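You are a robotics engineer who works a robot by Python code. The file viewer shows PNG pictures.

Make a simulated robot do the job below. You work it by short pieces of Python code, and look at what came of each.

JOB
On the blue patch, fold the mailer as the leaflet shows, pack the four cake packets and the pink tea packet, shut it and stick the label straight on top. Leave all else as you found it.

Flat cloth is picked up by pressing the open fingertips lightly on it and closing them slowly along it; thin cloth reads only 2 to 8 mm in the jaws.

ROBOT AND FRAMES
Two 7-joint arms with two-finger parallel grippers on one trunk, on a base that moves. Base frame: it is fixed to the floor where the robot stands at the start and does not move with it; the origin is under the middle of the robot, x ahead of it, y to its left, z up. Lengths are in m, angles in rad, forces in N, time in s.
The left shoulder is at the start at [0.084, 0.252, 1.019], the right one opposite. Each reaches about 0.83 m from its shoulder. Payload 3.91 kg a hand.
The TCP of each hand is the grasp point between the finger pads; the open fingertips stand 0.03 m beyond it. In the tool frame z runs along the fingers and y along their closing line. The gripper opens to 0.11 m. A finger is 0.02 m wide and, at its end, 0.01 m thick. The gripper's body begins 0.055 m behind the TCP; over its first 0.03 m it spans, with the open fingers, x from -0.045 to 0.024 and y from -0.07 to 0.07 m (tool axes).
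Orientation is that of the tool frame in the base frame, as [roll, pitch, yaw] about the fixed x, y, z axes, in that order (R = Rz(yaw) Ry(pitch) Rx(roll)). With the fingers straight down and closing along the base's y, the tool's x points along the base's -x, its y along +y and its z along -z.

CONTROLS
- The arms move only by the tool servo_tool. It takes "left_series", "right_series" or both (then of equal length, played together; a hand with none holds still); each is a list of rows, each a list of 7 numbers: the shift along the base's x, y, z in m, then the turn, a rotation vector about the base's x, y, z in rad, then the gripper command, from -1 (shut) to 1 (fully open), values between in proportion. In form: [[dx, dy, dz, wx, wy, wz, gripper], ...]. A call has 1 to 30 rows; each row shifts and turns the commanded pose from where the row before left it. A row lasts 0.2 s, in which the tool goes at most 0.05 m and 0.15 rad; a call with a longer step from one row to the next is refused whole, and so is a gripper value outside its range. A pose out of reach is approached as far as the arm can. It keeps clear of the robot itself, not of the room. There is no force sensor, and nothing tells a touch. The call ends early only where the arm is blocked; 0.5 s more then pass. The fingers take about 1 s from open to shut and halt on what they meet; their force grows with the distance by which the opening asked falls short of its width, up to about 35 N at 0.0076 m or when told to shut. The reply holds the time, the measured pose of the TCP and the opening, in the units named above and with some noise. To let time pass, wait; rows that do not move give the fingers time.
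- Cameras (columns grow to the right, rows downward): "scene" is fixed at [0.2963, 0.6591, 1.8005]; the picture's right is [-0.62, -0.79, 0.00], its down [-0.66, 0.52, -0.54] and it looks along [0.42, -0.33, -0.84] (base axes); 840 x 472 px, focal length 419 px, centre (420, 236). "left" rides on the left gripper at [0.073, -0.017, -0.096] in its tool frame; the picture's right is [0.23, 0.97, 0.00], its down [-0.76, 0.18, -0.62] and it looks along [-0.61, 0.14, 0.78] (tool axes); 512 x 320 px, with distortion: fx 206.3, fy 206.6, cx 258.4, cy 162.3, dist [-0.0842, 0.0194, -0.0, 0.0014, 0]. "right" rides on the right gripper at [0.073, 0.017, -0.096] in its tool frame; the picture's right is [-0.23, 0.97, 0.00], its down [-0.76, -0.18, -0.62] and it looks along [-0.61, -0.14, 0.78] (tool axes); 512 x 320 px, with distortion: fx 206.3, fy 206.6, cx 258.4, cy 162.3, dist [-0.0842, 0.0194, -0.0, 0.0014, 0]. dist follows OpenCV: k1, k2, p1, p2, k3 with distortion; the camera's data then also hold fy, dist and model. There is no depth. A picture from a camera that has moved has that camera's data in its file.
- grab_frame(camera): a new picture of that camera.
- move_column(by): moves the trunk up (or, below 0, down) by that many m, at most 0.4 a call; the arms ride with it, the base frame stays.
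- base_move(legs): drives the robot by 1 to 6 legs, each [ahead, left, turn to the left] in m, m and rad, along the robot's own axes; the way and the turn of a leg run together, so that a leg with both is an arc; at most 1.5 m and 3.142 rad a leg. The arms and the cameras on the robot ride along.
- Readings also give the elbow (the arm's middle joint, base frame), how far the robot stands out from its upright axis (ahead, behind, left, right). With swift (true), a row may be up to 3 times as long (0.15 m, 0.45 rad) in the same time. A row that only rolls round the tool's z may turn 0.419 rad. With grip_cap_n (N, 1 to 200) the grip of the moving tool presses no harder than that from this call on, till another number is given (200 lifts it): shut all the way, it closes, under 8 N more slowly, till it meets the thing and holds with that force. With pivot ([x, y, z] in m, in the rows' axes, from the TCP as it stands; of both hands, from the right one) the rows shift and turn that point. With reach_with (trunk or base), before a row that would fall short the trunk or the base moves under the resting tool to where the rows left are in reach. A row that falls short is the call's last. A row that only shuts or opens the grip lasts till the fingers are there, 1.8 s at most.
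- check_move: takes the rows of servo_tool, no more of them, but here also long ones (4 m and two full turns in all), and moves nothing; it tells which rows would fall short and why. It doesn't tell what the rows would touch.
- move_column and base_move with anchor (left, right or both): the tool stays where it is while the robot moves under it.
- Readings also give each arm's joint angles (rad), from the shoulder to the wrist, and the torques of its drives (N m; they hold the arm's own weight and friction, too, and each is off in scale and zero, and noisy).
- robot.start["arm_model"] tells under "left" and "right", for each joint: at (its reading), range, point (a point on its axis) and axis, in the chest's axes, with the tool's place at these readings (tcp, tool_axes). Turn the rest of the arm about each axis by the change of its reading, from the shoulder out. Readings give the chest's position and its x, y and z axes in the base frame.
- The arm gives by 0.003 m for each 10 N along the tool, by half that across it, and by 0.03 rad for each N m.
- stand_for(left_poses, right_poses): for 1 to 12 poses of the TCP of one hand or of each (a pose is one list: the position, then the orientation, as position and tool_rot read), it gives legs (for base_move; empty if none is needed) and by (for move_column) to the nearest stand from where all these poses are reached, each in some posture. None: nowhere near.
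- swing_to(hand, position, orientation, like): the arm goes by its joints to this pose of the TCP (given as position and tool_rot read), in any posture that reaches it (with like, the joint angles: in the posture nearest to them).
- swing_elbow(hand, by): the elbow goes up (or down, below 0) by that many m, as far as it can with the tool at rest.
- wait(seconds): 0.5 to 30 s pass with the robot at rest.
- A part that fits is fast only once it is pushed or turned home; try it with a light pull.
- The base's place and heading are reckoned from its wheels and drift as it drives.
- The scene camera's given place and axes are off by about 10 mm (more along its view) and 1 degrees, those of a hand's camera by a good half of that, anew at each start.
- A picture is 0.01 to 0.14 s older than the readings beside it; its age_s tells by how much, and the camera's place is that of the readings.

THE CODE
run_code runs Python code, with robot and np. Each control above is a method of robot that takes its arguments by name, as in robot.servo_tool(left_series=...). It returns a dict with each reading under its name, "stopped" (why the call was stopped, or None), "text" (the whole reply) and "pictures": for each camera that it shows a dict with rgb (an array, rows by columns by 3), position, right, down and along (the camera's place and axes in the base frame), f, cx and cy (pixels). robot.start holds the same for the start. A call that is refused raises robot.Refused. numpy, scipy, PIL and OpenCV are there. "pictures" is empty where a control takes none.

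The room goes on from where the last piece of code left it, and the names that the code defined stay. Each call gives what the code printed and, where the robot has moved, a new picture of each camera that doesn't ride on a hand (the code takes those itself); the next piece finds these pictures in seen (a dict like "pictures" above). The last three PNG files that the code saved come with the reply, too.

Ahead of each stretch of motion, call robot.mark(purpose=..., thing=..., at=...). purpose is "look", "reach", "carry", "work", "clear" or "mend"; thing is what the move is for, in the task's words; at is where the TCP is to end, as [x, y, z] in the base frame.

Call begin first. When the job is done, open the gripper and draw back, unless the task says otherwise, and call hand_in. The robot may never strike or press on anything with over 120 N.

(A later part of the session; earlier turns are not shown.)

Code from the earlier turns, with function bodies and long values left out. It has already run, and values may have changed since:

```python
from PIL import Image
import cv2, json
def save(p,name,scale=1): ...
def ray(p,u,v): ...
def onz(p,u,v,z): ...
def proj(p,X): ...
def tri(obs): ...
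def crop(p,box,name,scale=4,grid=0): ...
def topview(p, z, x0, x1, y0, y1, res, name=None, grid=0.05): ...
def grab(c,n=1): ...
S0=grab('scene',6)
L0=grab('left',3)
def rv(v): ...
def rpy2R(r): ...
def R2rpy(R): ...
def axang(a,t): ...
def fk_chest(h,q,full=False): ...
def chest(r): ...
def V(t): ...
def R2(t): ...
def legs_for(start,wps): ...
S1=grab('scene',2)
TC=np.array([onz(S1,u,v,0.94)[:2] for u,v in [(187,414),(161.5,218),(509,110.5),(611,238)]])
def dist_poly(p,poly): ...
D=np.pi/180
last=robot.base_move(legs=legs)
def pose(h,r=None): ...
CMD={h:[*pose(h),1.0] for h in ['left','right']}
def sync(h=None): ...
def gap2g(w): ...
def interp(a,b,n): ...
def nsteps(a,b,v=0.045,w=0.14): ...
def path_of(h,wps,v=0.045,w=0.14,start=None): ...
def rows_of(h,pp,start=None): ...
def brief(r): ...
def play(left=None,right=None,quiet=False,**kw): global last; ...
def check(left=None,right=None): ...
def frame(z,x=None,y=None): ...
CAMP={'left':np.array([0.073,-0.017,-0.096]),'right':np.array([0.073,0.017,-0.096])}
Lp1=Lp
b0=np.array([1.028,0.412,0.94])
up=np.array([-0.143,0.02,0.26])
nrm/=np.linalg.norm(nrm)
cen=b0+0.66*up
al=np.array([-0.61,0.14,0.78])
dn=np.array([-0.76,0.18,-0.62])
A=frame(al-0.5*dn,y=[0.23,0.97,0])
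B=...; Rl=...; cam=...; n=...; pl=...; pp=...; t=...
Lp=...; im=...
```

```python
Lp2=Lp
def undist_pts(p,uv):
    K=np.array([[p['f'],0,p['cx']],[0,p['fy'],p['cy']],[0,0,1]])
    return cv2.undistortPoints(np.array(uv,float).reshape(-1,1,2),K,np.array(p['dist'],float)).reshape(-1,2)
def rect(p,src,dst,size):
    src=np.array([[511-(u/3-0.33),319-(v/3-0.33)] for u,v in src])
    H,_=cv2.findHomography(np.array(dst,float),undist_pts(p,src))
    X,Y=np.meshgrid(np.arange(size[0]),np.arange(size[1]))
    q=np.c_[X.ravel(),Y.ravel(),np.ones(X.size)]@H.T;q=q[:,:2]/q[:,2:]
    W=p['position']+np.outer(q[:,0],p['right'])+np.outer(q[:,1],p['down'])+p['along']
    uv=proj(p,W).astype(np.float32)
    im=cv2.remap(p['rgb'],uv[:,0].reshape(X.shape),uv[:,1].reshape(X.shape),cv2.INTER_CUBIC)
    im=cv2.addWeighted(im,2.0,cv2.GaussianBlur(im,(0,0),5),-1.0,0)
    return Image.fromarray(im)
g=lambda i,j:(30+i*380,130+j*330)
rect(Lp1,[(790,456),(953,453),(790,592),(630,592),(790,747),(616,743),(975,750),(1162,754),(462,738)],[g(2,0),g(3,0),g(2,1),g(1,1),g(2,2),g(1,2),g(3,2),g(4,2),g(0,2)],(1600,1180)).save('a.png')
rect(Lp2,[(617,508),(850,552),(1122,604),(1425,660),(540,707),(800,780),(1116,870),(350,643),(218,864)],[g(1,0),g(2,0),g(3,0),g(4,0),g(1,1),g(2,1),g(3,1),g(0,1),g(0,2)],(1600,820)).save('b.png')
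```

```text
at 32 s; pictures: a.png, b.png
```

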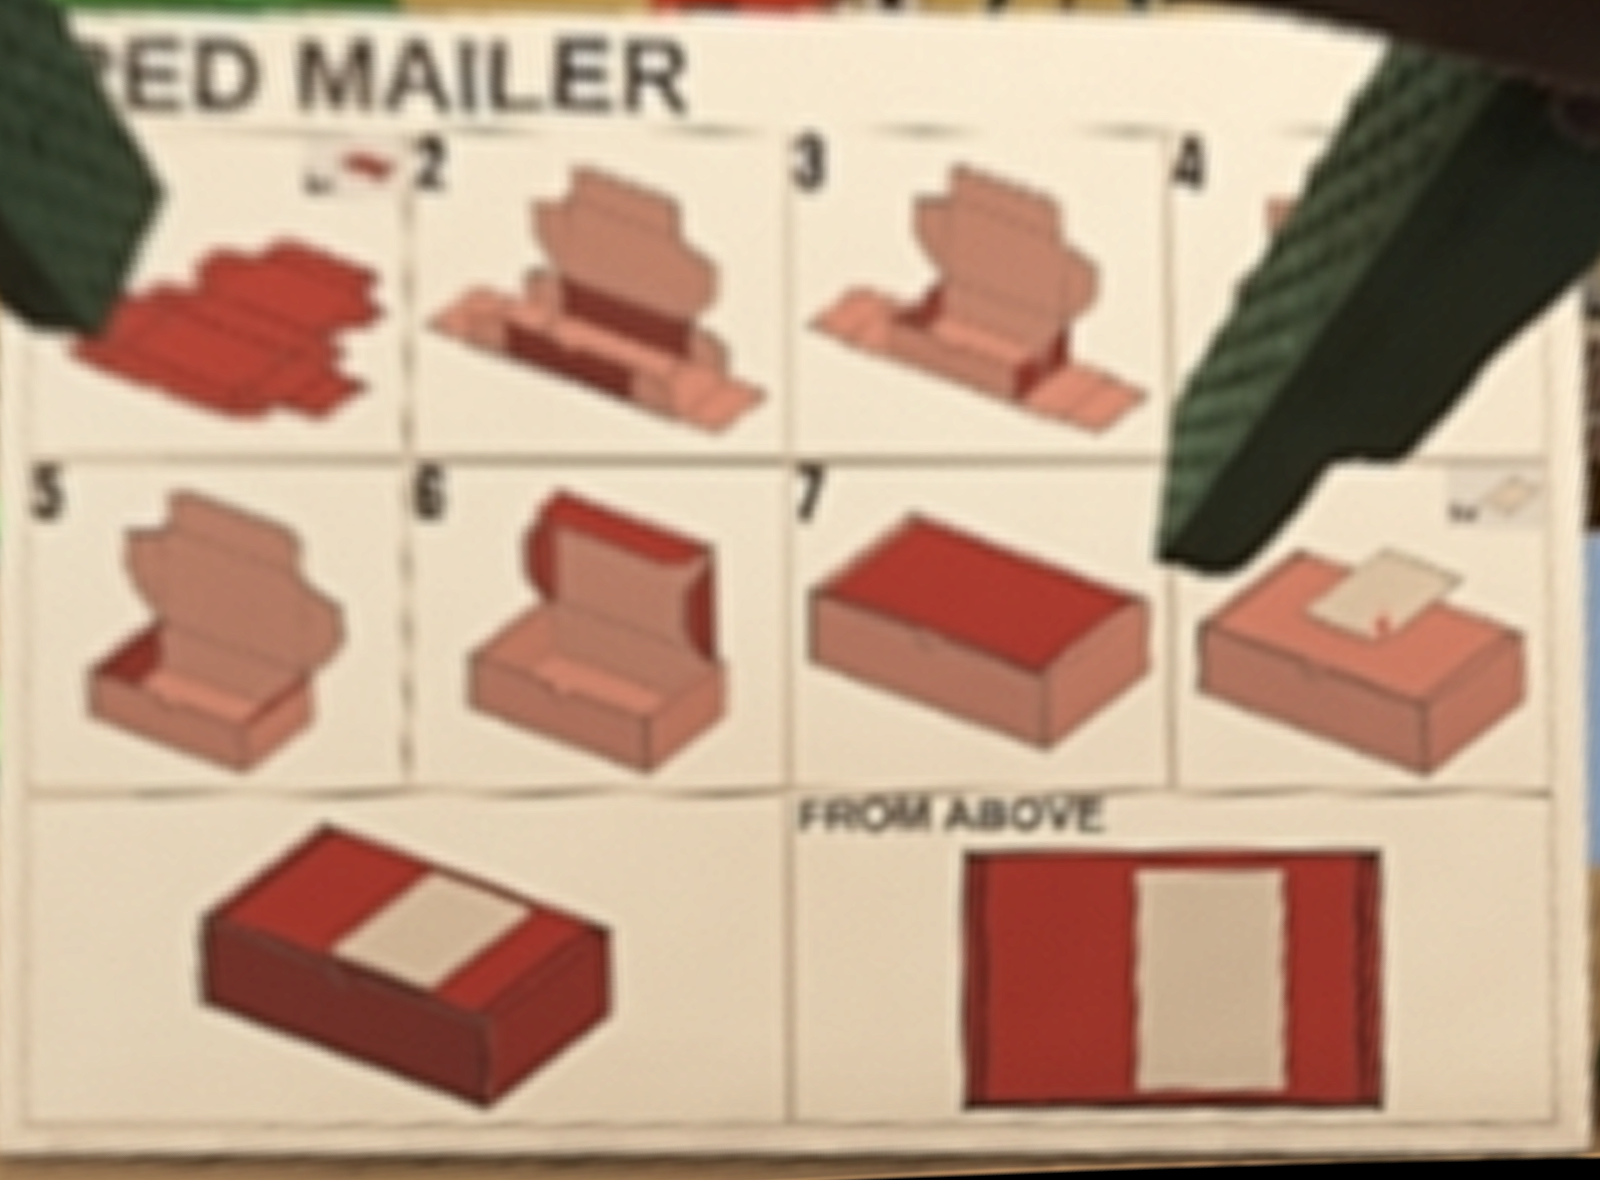

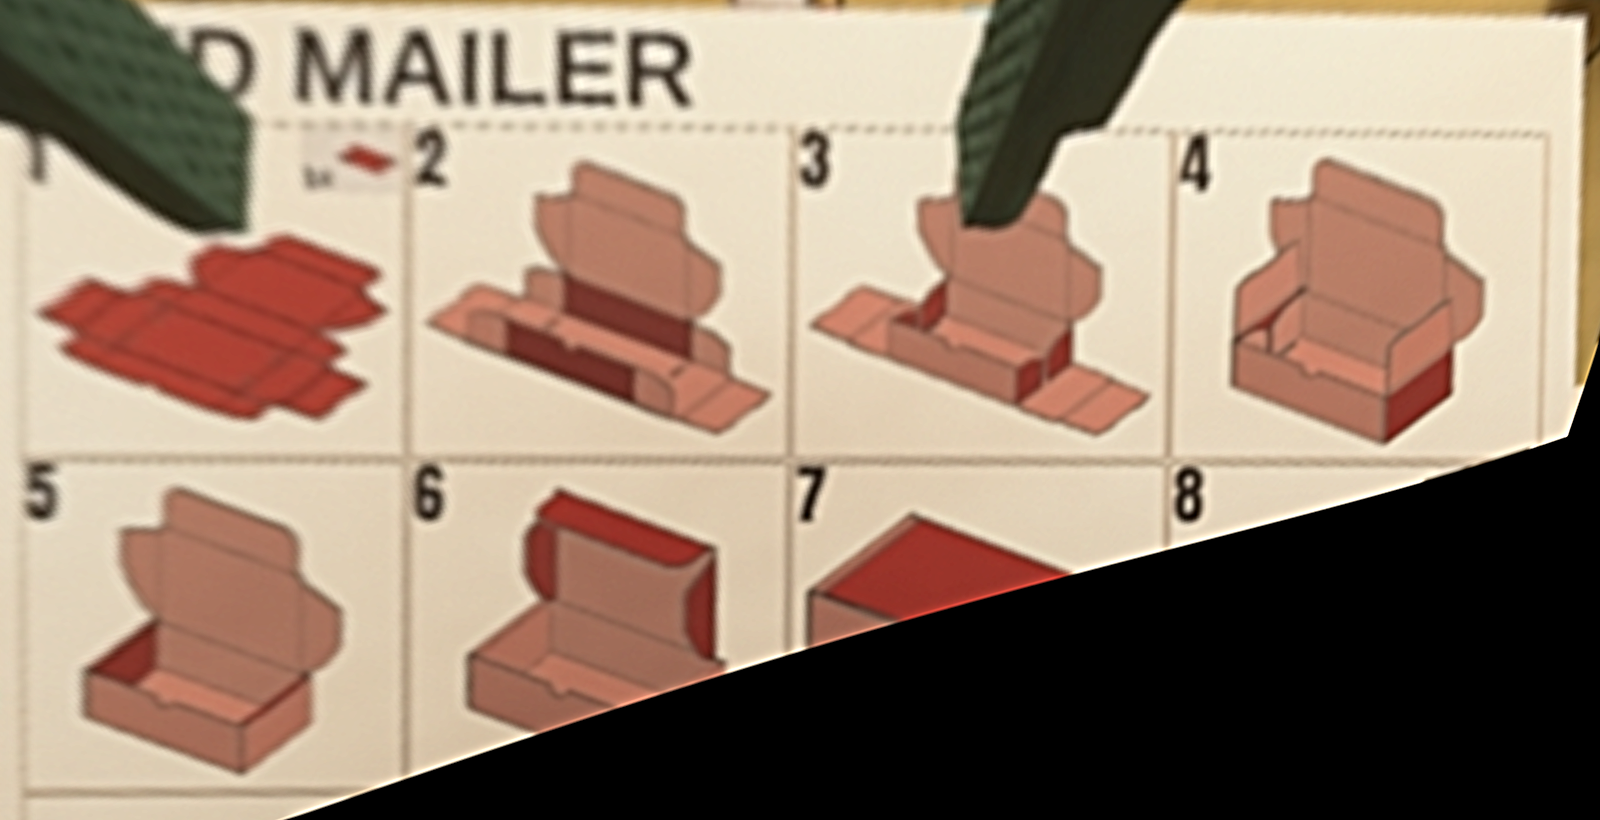

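```python
S2=grab('scene',2)
from PIL import ImageDraw
def overlay(p,box,scale,lines,name):
    im=Image.fromarray(p['rgb']).crop(box); im=im.resize((int(im.width*scale),int(im.height*scale)),Image.BICUBIC)
    d=ImageDraw.Draw(im)
    for ln in lines:
        pts,col=ln[0],ln[1]
        pts=np.array(pts,float)
        if len(pts)>1: pts=np.concatenate([np.linspace(a,b,8) for a,b in zip(pts[:-1],pts[1:])])
        ok=((pts-p['position'])@p['along'])/np.linalg.norm(pts-p['position'],axis=1)>0.45
        uv=(proj(p,pts)+0.5-np.array(box[:2]))*scale
        if len(uv)==1: d.ellipse([*(uv[0]-2),*(uv[0]+2)],outline=col)
        for i in range(len(uv)-1):
            if ok[i] and ok[i+1]: d.line([tuple(uv[i]),tuple(uv[i+1])],fill=col)
        if len(ln)>2: d.text(tuple(uv[0]+3),ln[2],fill=col)
    if name: im.save(name)
    return im
crop(S2,(0,0,360,300),'a.png',4,20)
bx=np.array(last['robot x, y, heading'])
def toR(X,b=None):
    b=bx if b is None else b
    return np.r_[R2(b[2]).T@(np.array(X[:2])-b[:2]),X[2]]
o,d=ray(S2,95,165)
for z in [0.7,0.8,0.9,1.0]: print(z,[toR(onz(S2,u,v,z)) for u,v in [(48,183),(138,108)]])
crop(Lp1,(0,0,200,130),'b.png',6,20)
```

```text
0.7 [array([-0.2309, -0.1507,  0.7   ]), array([-0.2774,  0.2563,  0.7   ])]
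0.8 [array([-0.0903, -0.1625,  0.8   ]), array([-0.1326,  0.2075,  0.8   ])]
0.9 [array([ 0.0503, -0.1743,  0.9   ]), array([0.0123, 0.1587, 0.9   ])]
1.0 [array([ 0.1909, -0.1862,  1.    ]), array([0.1571, 0.1099, 1.    ])]
at 32 s; pictures: a.png, b.png
```

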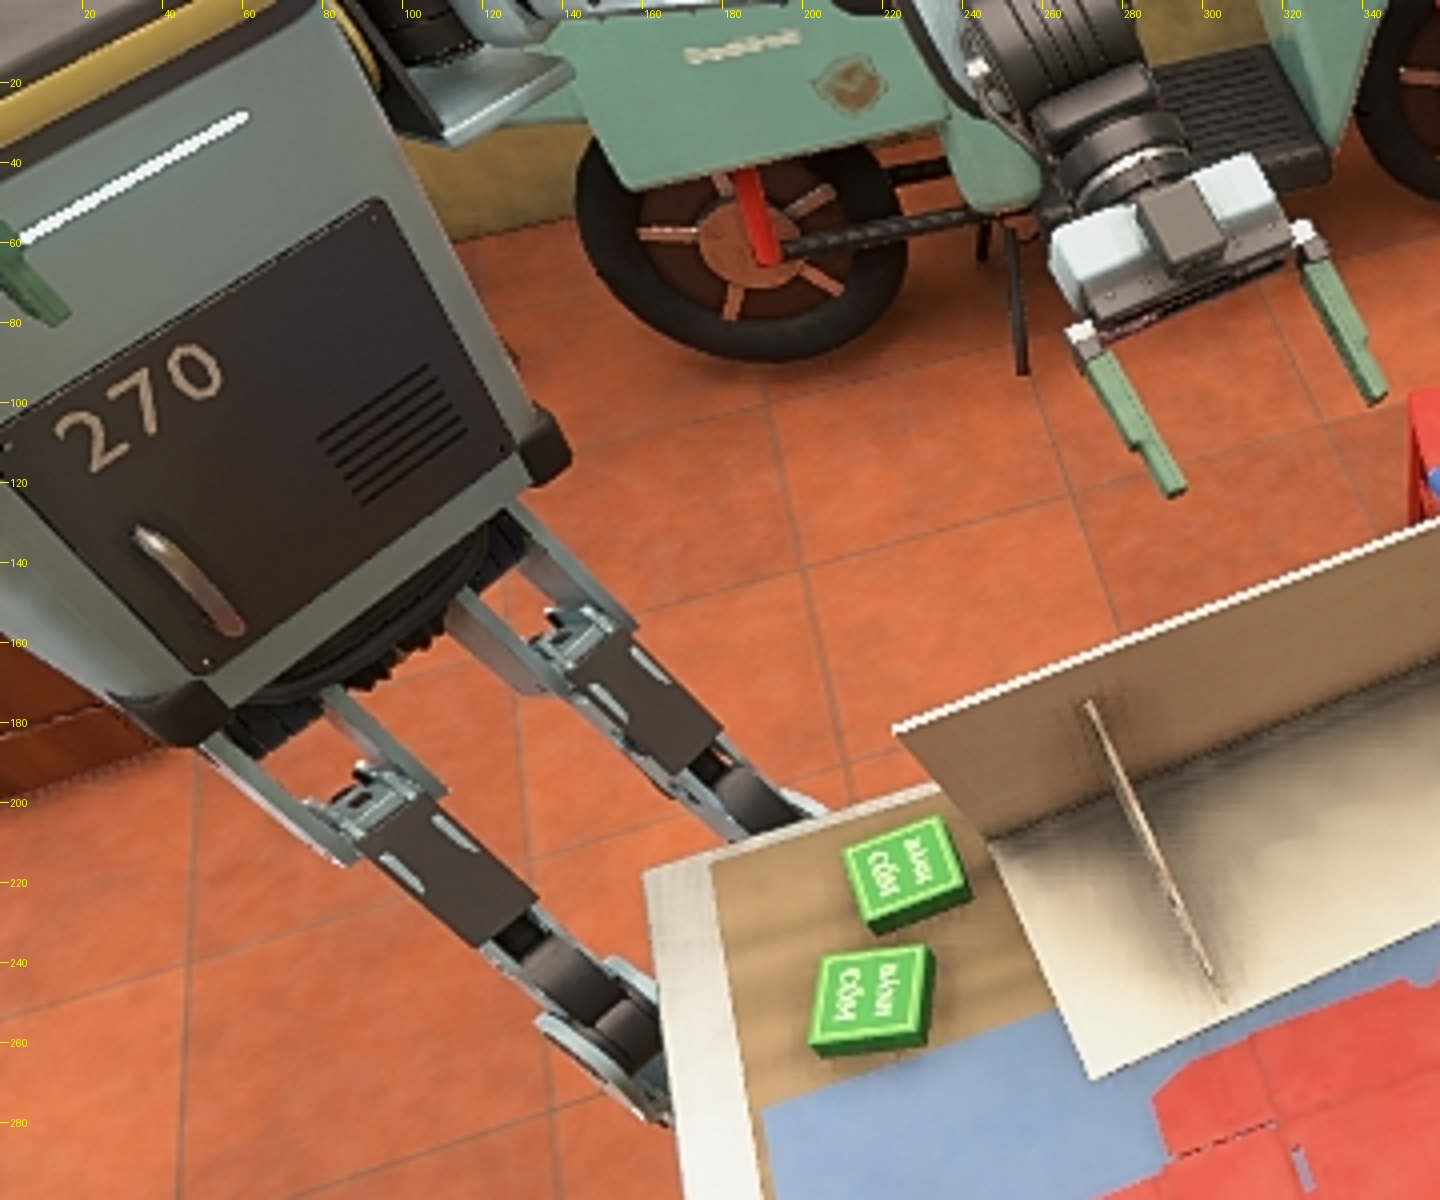

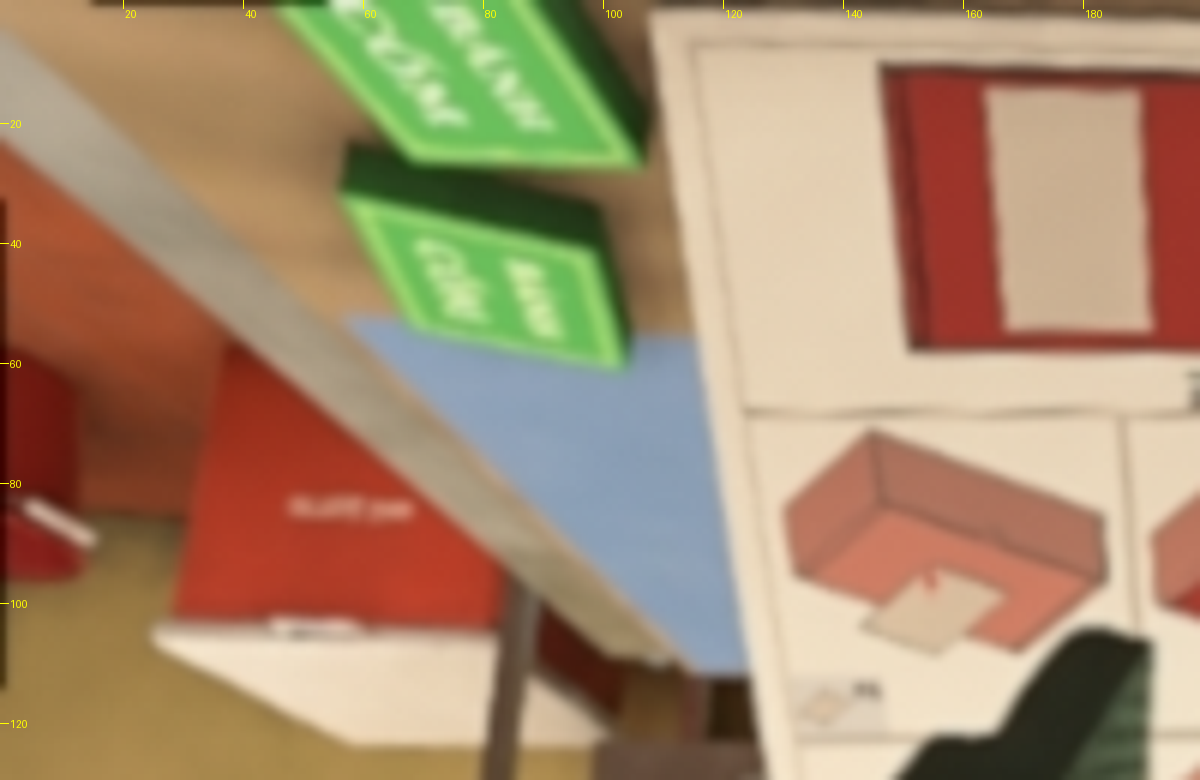

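```python
def Rz(t): return rv([0,0,t])
def fromR(X,b=None):
    b=np.array(last['robot x, y, heading']) if b is None else b
    return np.r_[R2(b[2])@np.array(X[:2])+b[:2],X[2]]
DOWN=np.diag([-1.,1,-1])
hd=last['robot x, y, heading'][2]
tgt=fromR([0.36,0.14,1.33])
pp=path_of('left',[(CMD['left'][0]+np.array([0.06,0.02,0.06]),None),(tgt,Rz(hd)@DOWN)])
t=check(left=pp);print(t)
robot.mark(purpose='clear',thing='leaflet',at=list(map(float,tgt)))
if 'every row' in t:
    play(left=pp)
    legs,path=legs_for(last['robot x, y, heading'],[(0.95,1.40,-90*D),(0.19,0.86,-17*D)])
    print(np.array(legs)); print([round(float(dist_poly(p[:2],TC)),2) for p in path[::3]])
    print([round(float(np.linalg.norm(p[:2]-[0.39,0.645])),2) for p in path[-8:]])
```

```text
every row is in reach
t=34.9 stopped=None
 left p=[1.3391 0.6073 1.3296] err(mm)=[-0.8  2.4 -0.4] rot_err=[-0.005  0.009  0.   ] gap=0.1100 q=[ 2.51  0.58 -1.47  1.77 -0.92  1.88 -1.82] tq=[ 8.6 -1.6  7.6 -3.4  0.1 -0.  -0.1]
 right p=[1.1946 0.894  1.3661] err(mm)=[-1.7  0.3 -0.6] rot_err=[0. 0. 0.] gap=0.1101 q=[ 2.52  0.61 -1.48  1.57 -0.96  2.01 -2.  ] tq=[14.3 -4.4  5.2 -4.3 -0.2 -0.3 -0.3]
 left joints allow a turn about the tool's z of: [1.222, -5.061]
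[[-0.0607 -0.9166  1.2082]
 [-0.0193 -0.9983  1.2741]]
[0.46, 0.45, 0.46, 0.48, 0.52, 0.54, 0.54, 0.51, 0.46, 0.41, 0.39, 0.4, 0.44, 0.46]
[0.53, 0.49, 0.45, 0.42, 0.38, 0.35, 0.32, 0.29]
at 35 s; pictures: scene
```

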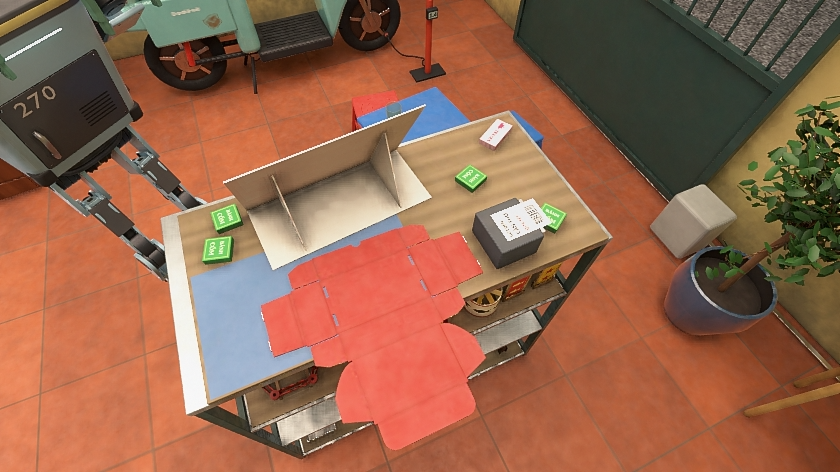

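```python
legs,path=legs_for(last['robot x, y, heading'],[(0.95,1.42,-90*D),(0.19,0.83,-15*D)])
robot.mark(purpose='reach',thing='mailer',at=[0.57,0.86,1.33])
last=robot.base_move(legs=legs);sync()
print(last['text'])
Lp=grab('left',2);Rp=grab('right',2)
save(Lp,'left.png',2.5);save(Rp,'right.png',2.5)
```

```text
clock: 52.2
left_position: [0.5523, 0.8332, 1.3278]
left_tool_rot: [3.136, 0.001, 2.947]
left_finger_gap: 0.11
left_joint angles: [2.503, 0.576, -1.475, 1.761, -0.915, 1.883, -1.819]
left_joint torques: [9.54, -0.51, 7.86, -4.15, 0.05, -0.12, -0.06]
left_elbow: [0.5145, 1.1169, 1.4059]
right_position: [0.5192, 0.5129, 1.365]
right_tool_rot: [-3.14, 0.0, 2.937]
right_finger_gap: 0.1101
right_joint angles: [2.524, 0.606, -1.48, 1.574, -0.96, 2.014, -2.004]
right_joint torques: [14.77, -3.82, 5.59, -4.57, -0.03, -0.19, -0.18]
right_elbow: [0.3418, 0.3118, 1.4102]
trunk travel left (down, up): [-0.478, 0.036]
robot x, y, heading: [0.17, 0.7726, -0.205]
stands out: [0.441, 0.28, 0.474, 0.487]
chest position: [0.1849, 0.7665, 1.2296]
chest axes: [[0.9435, -0.1935, -0.269], [0.2009, 0.9796, -0.0001], [0.2635, -0.054, 0.9631]]
cut short: leg 1, 2
at 52 s; pictures: scene, left.png, right.png
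```

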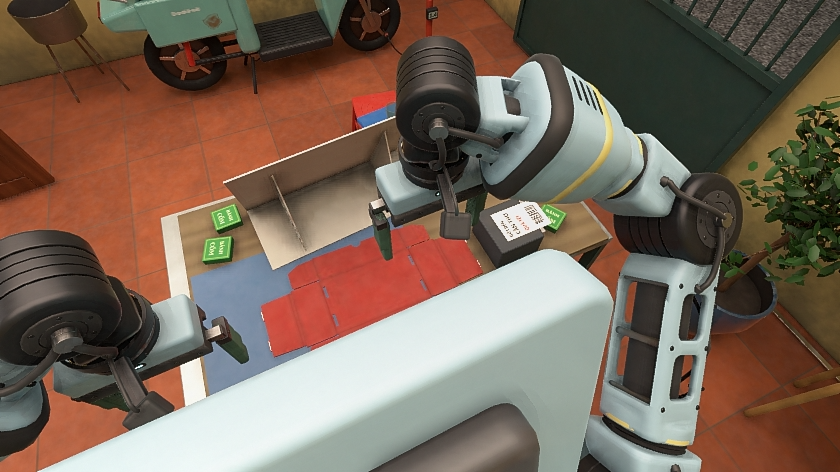

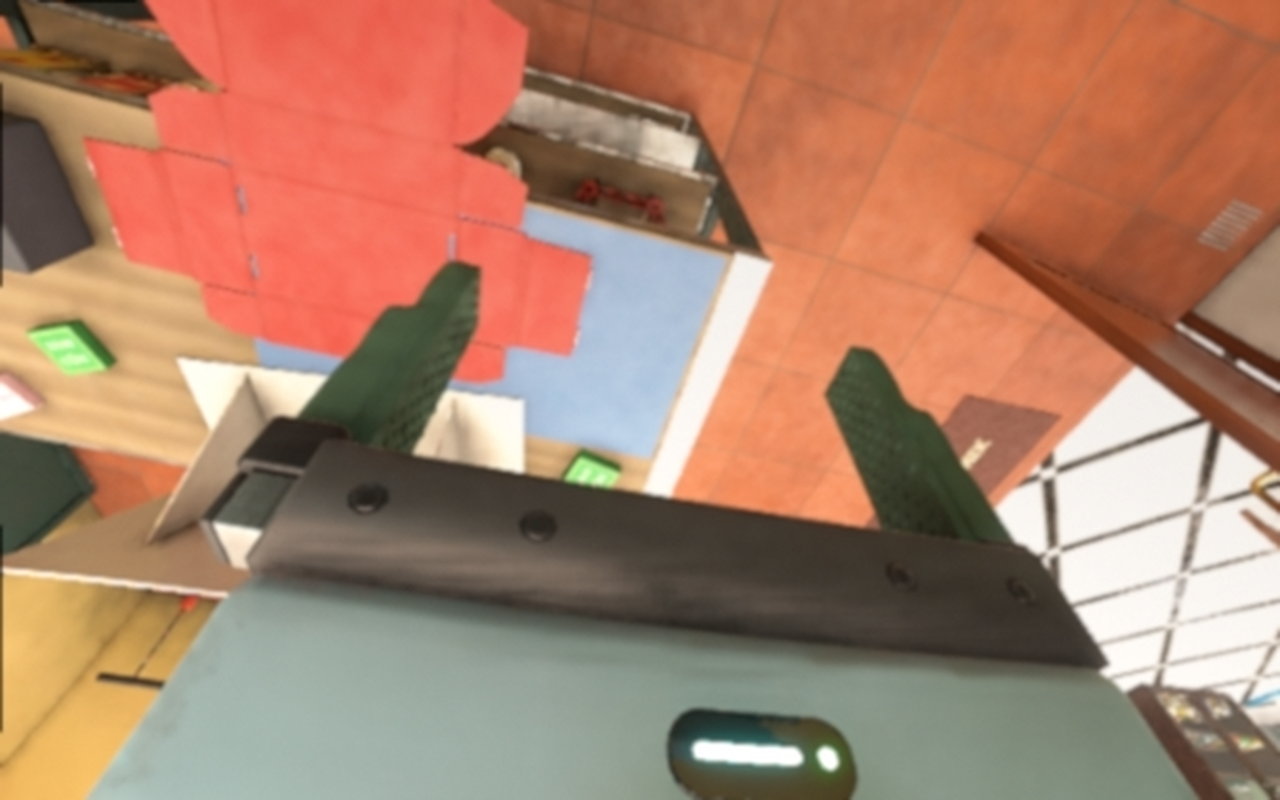

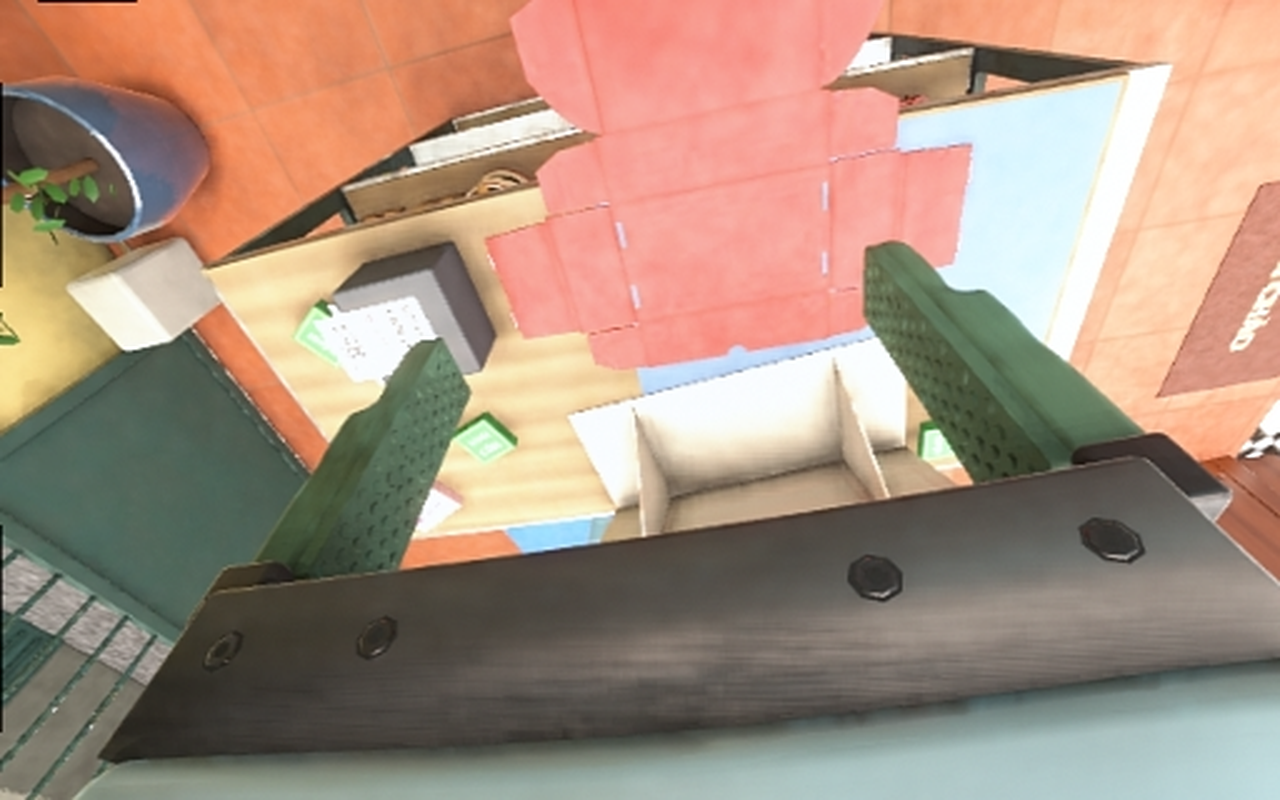

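```python
VIEWS=[]
def readings(n=1):
    rs=[robot.grab_frame(camera='scene') for i in range(n)]
    return rs
r=robot.grab_frame(camera='right');print(r.keys());print(r['text'])
topview(Rp,0.942,0.40,0.92,0.18,0.8,0.0004,'a.png')
topview(Lp,0.942,0.40,0.92,0.18,0.8,0.0004,'b.png')
```

```text
dict_keys(['stopped', 'text', 'taken', 'pictures'])
taken
at 52 s; pictures: a.png, b.png
```

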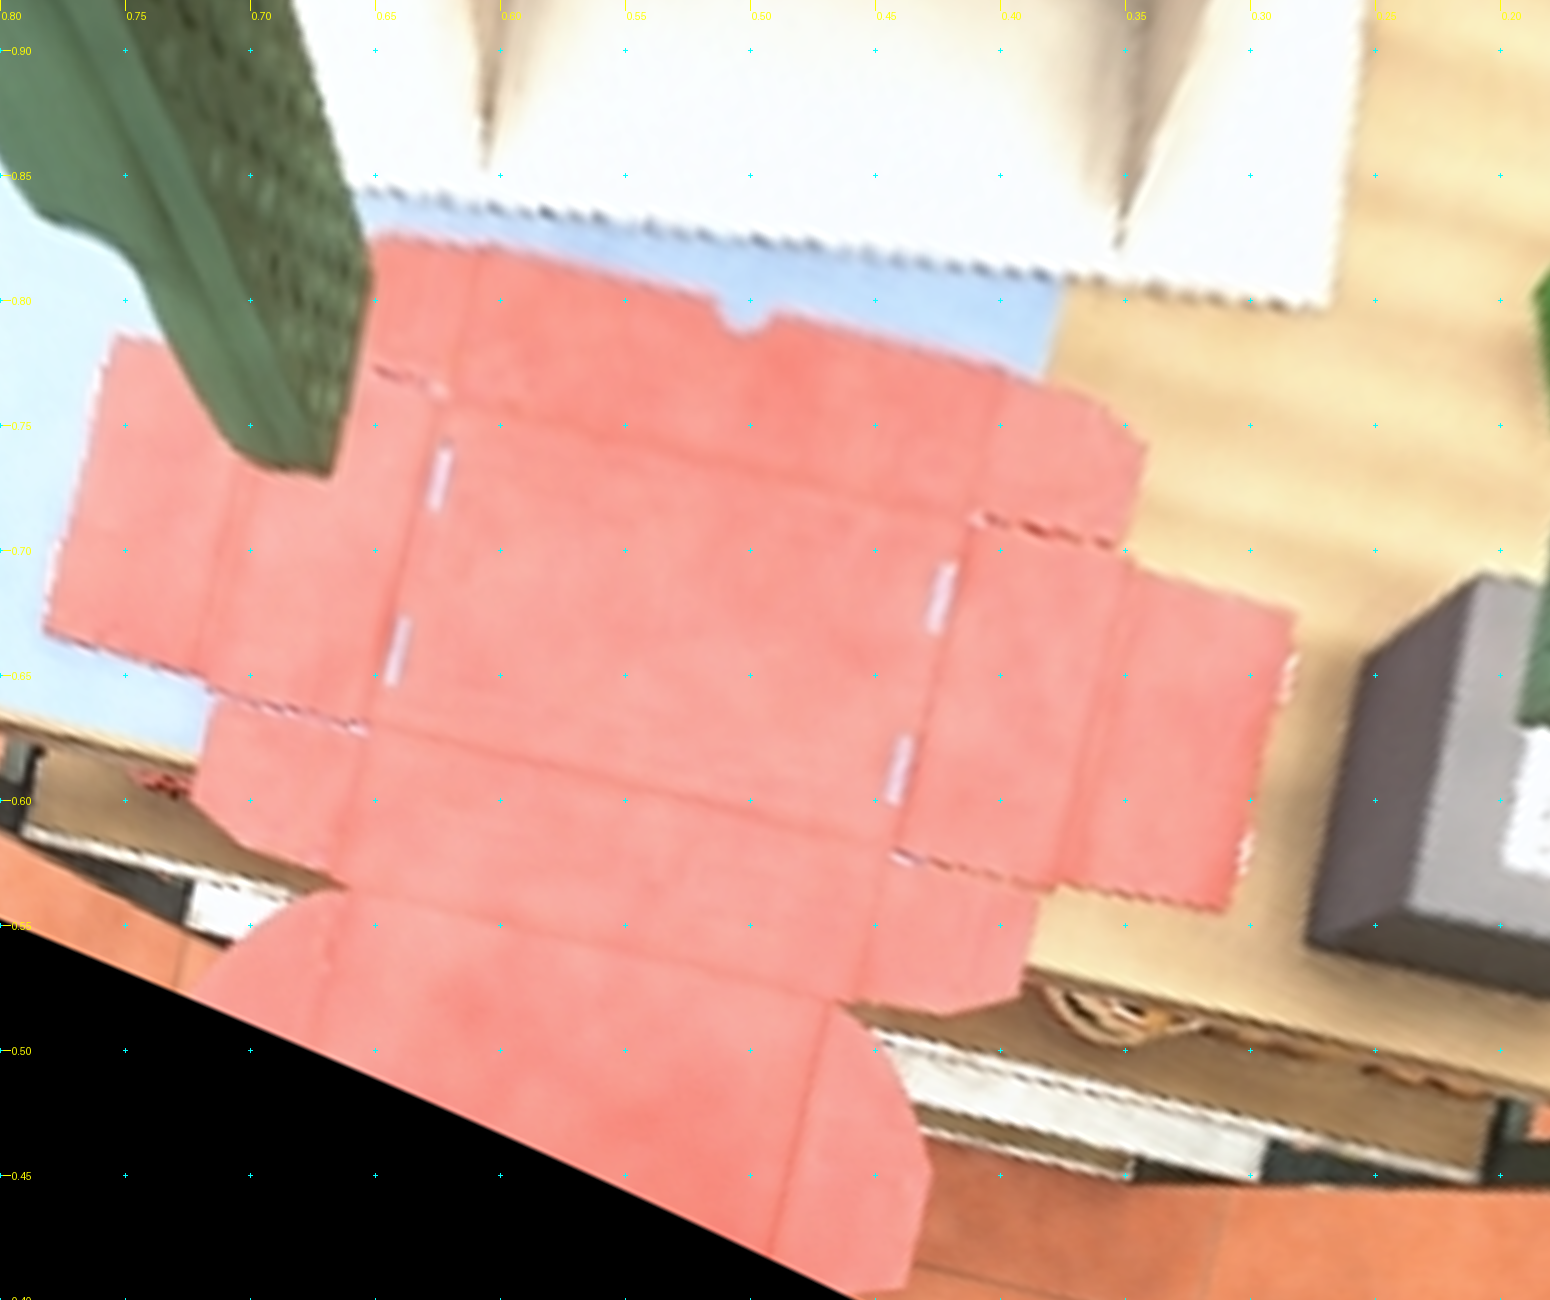

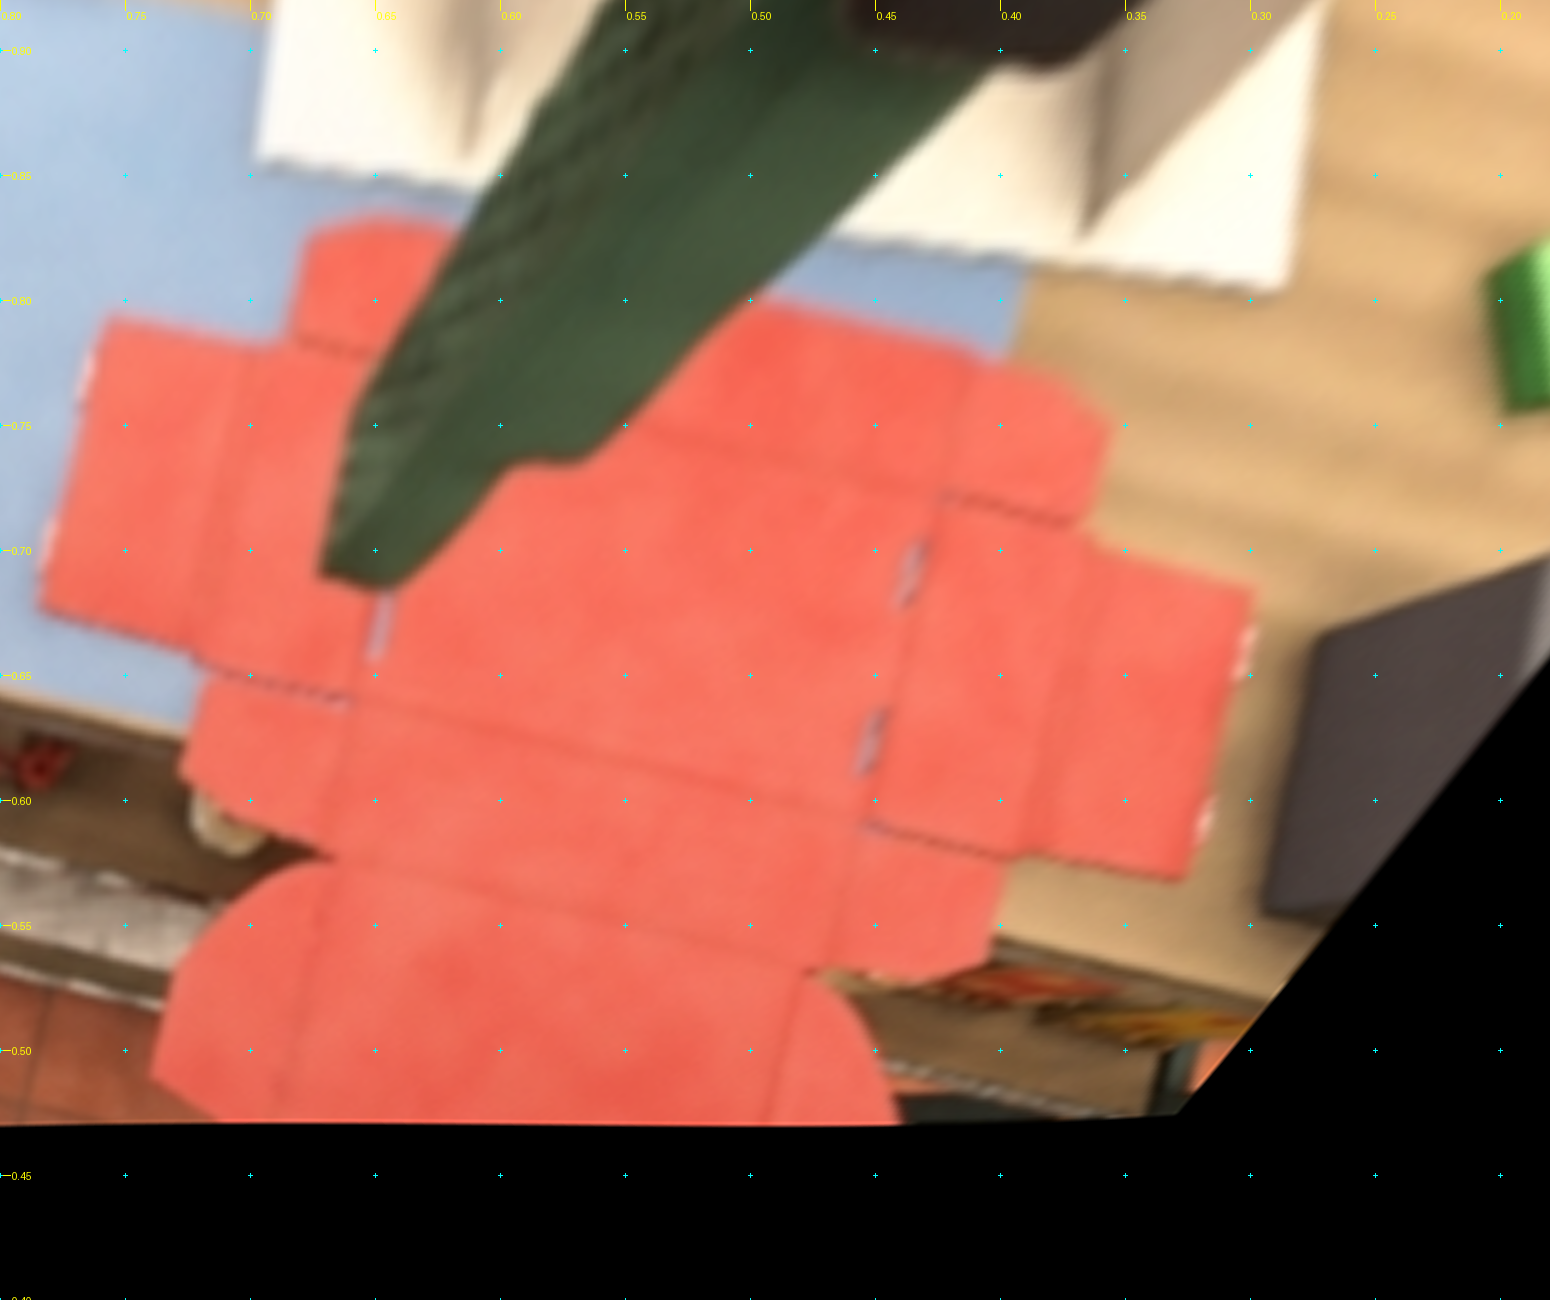

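```python
VIEWS=[dict(cam='left',p=L0,ep=0,tag='flat0'),dict(cam='left',p=Lp,ep=2,tag='flat0'),dict(cam='right',p=Rp,ep=2,tag='flat0')]
def planeview(p,O,ea,eb,a0,a1,b0,b1,res,name=None,grid=0.02,sharp=0):
    H=int(round((a1-a0)/res));W=int(round((b1-b0)/res))
    aa=a1-(np.arange(H)+.5)*res;bb=b1-(np.arange(W)+.5)*res
    X,Y=np.meshgrid(aa,bb,indexing='ij')
    pts=np.array(O)+np.outer(X.ravel(),ea)+np.outer(Y.ravel(),eb)
    uv=proj(p,pts).astype(np.float32)
    dz=((pts-p['position'])@p['along'])/np.linalg.norm(pts-p['position'],axis=1); uv[dz<0.4]=-10
    im=cv2.remap(p['rgb'],uv[:,0].reshape(H,W),uv[:,1].reshape(H,W),cv2.INTER_CUBIC)
    if sharp:
        f=im.astype(float);im=np.clip(f+sharp*(f-cv2.GaussianBlur(f,(0,0),12)),0,255).astype(np.uint8)
    im=Image.fromarray(im);d=ImageDraw.Draw(im)
    if grid:
        for x in np.arange(np.ceil(a0/grid)*grid,a1,grid):
            r=(a1-x)/res; d.line([(0,r),(10,r)],fill='yellow'); d.text((12,r-5),'%.0f'%(x*1000),fill='yellow')
            for y in np.arange(np.ceil(b0/grid)*grid,b1,grid):
                c=(b1-y)/res; d.line([(c-2,r),(c+2,r)],fill='cyan');d.line([(c,r-2),(c,r+2)],fill='cyan')
        for y in np.arange(np.ceil(b0/grid)*grid,b1,grid):
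            c=(b1-y)/res; d.line([(c,0),(c,10)],fill='yellow'); d.text((c+2,10),'%.0f'%(y*1000),fill='yellow')
    if name: im.save(name)
    return im
Sav=dict(S0);Sav['rgb']=((S0['rgb'].astype(float)*3+S1['rgb']+S2['rgb'])/5).round().astype(np.uint8)
t=-14.3*D
planeview(Sav,[0.678,0.489,0.942],[np.cos(t),np.sin(t),0],[-np.sin(t),np.cos(t),0],-0.34,0.15,-0.26,0.26,1/3000,'a.png',sharp=2)
crop(Rp,(130,80,400,200),'b.png',6,10)
crop(Lp,(140,90,400,210),'c.png',6,10)
```

```text
at 52 s; pictures: a.png, b.png, c.png
```

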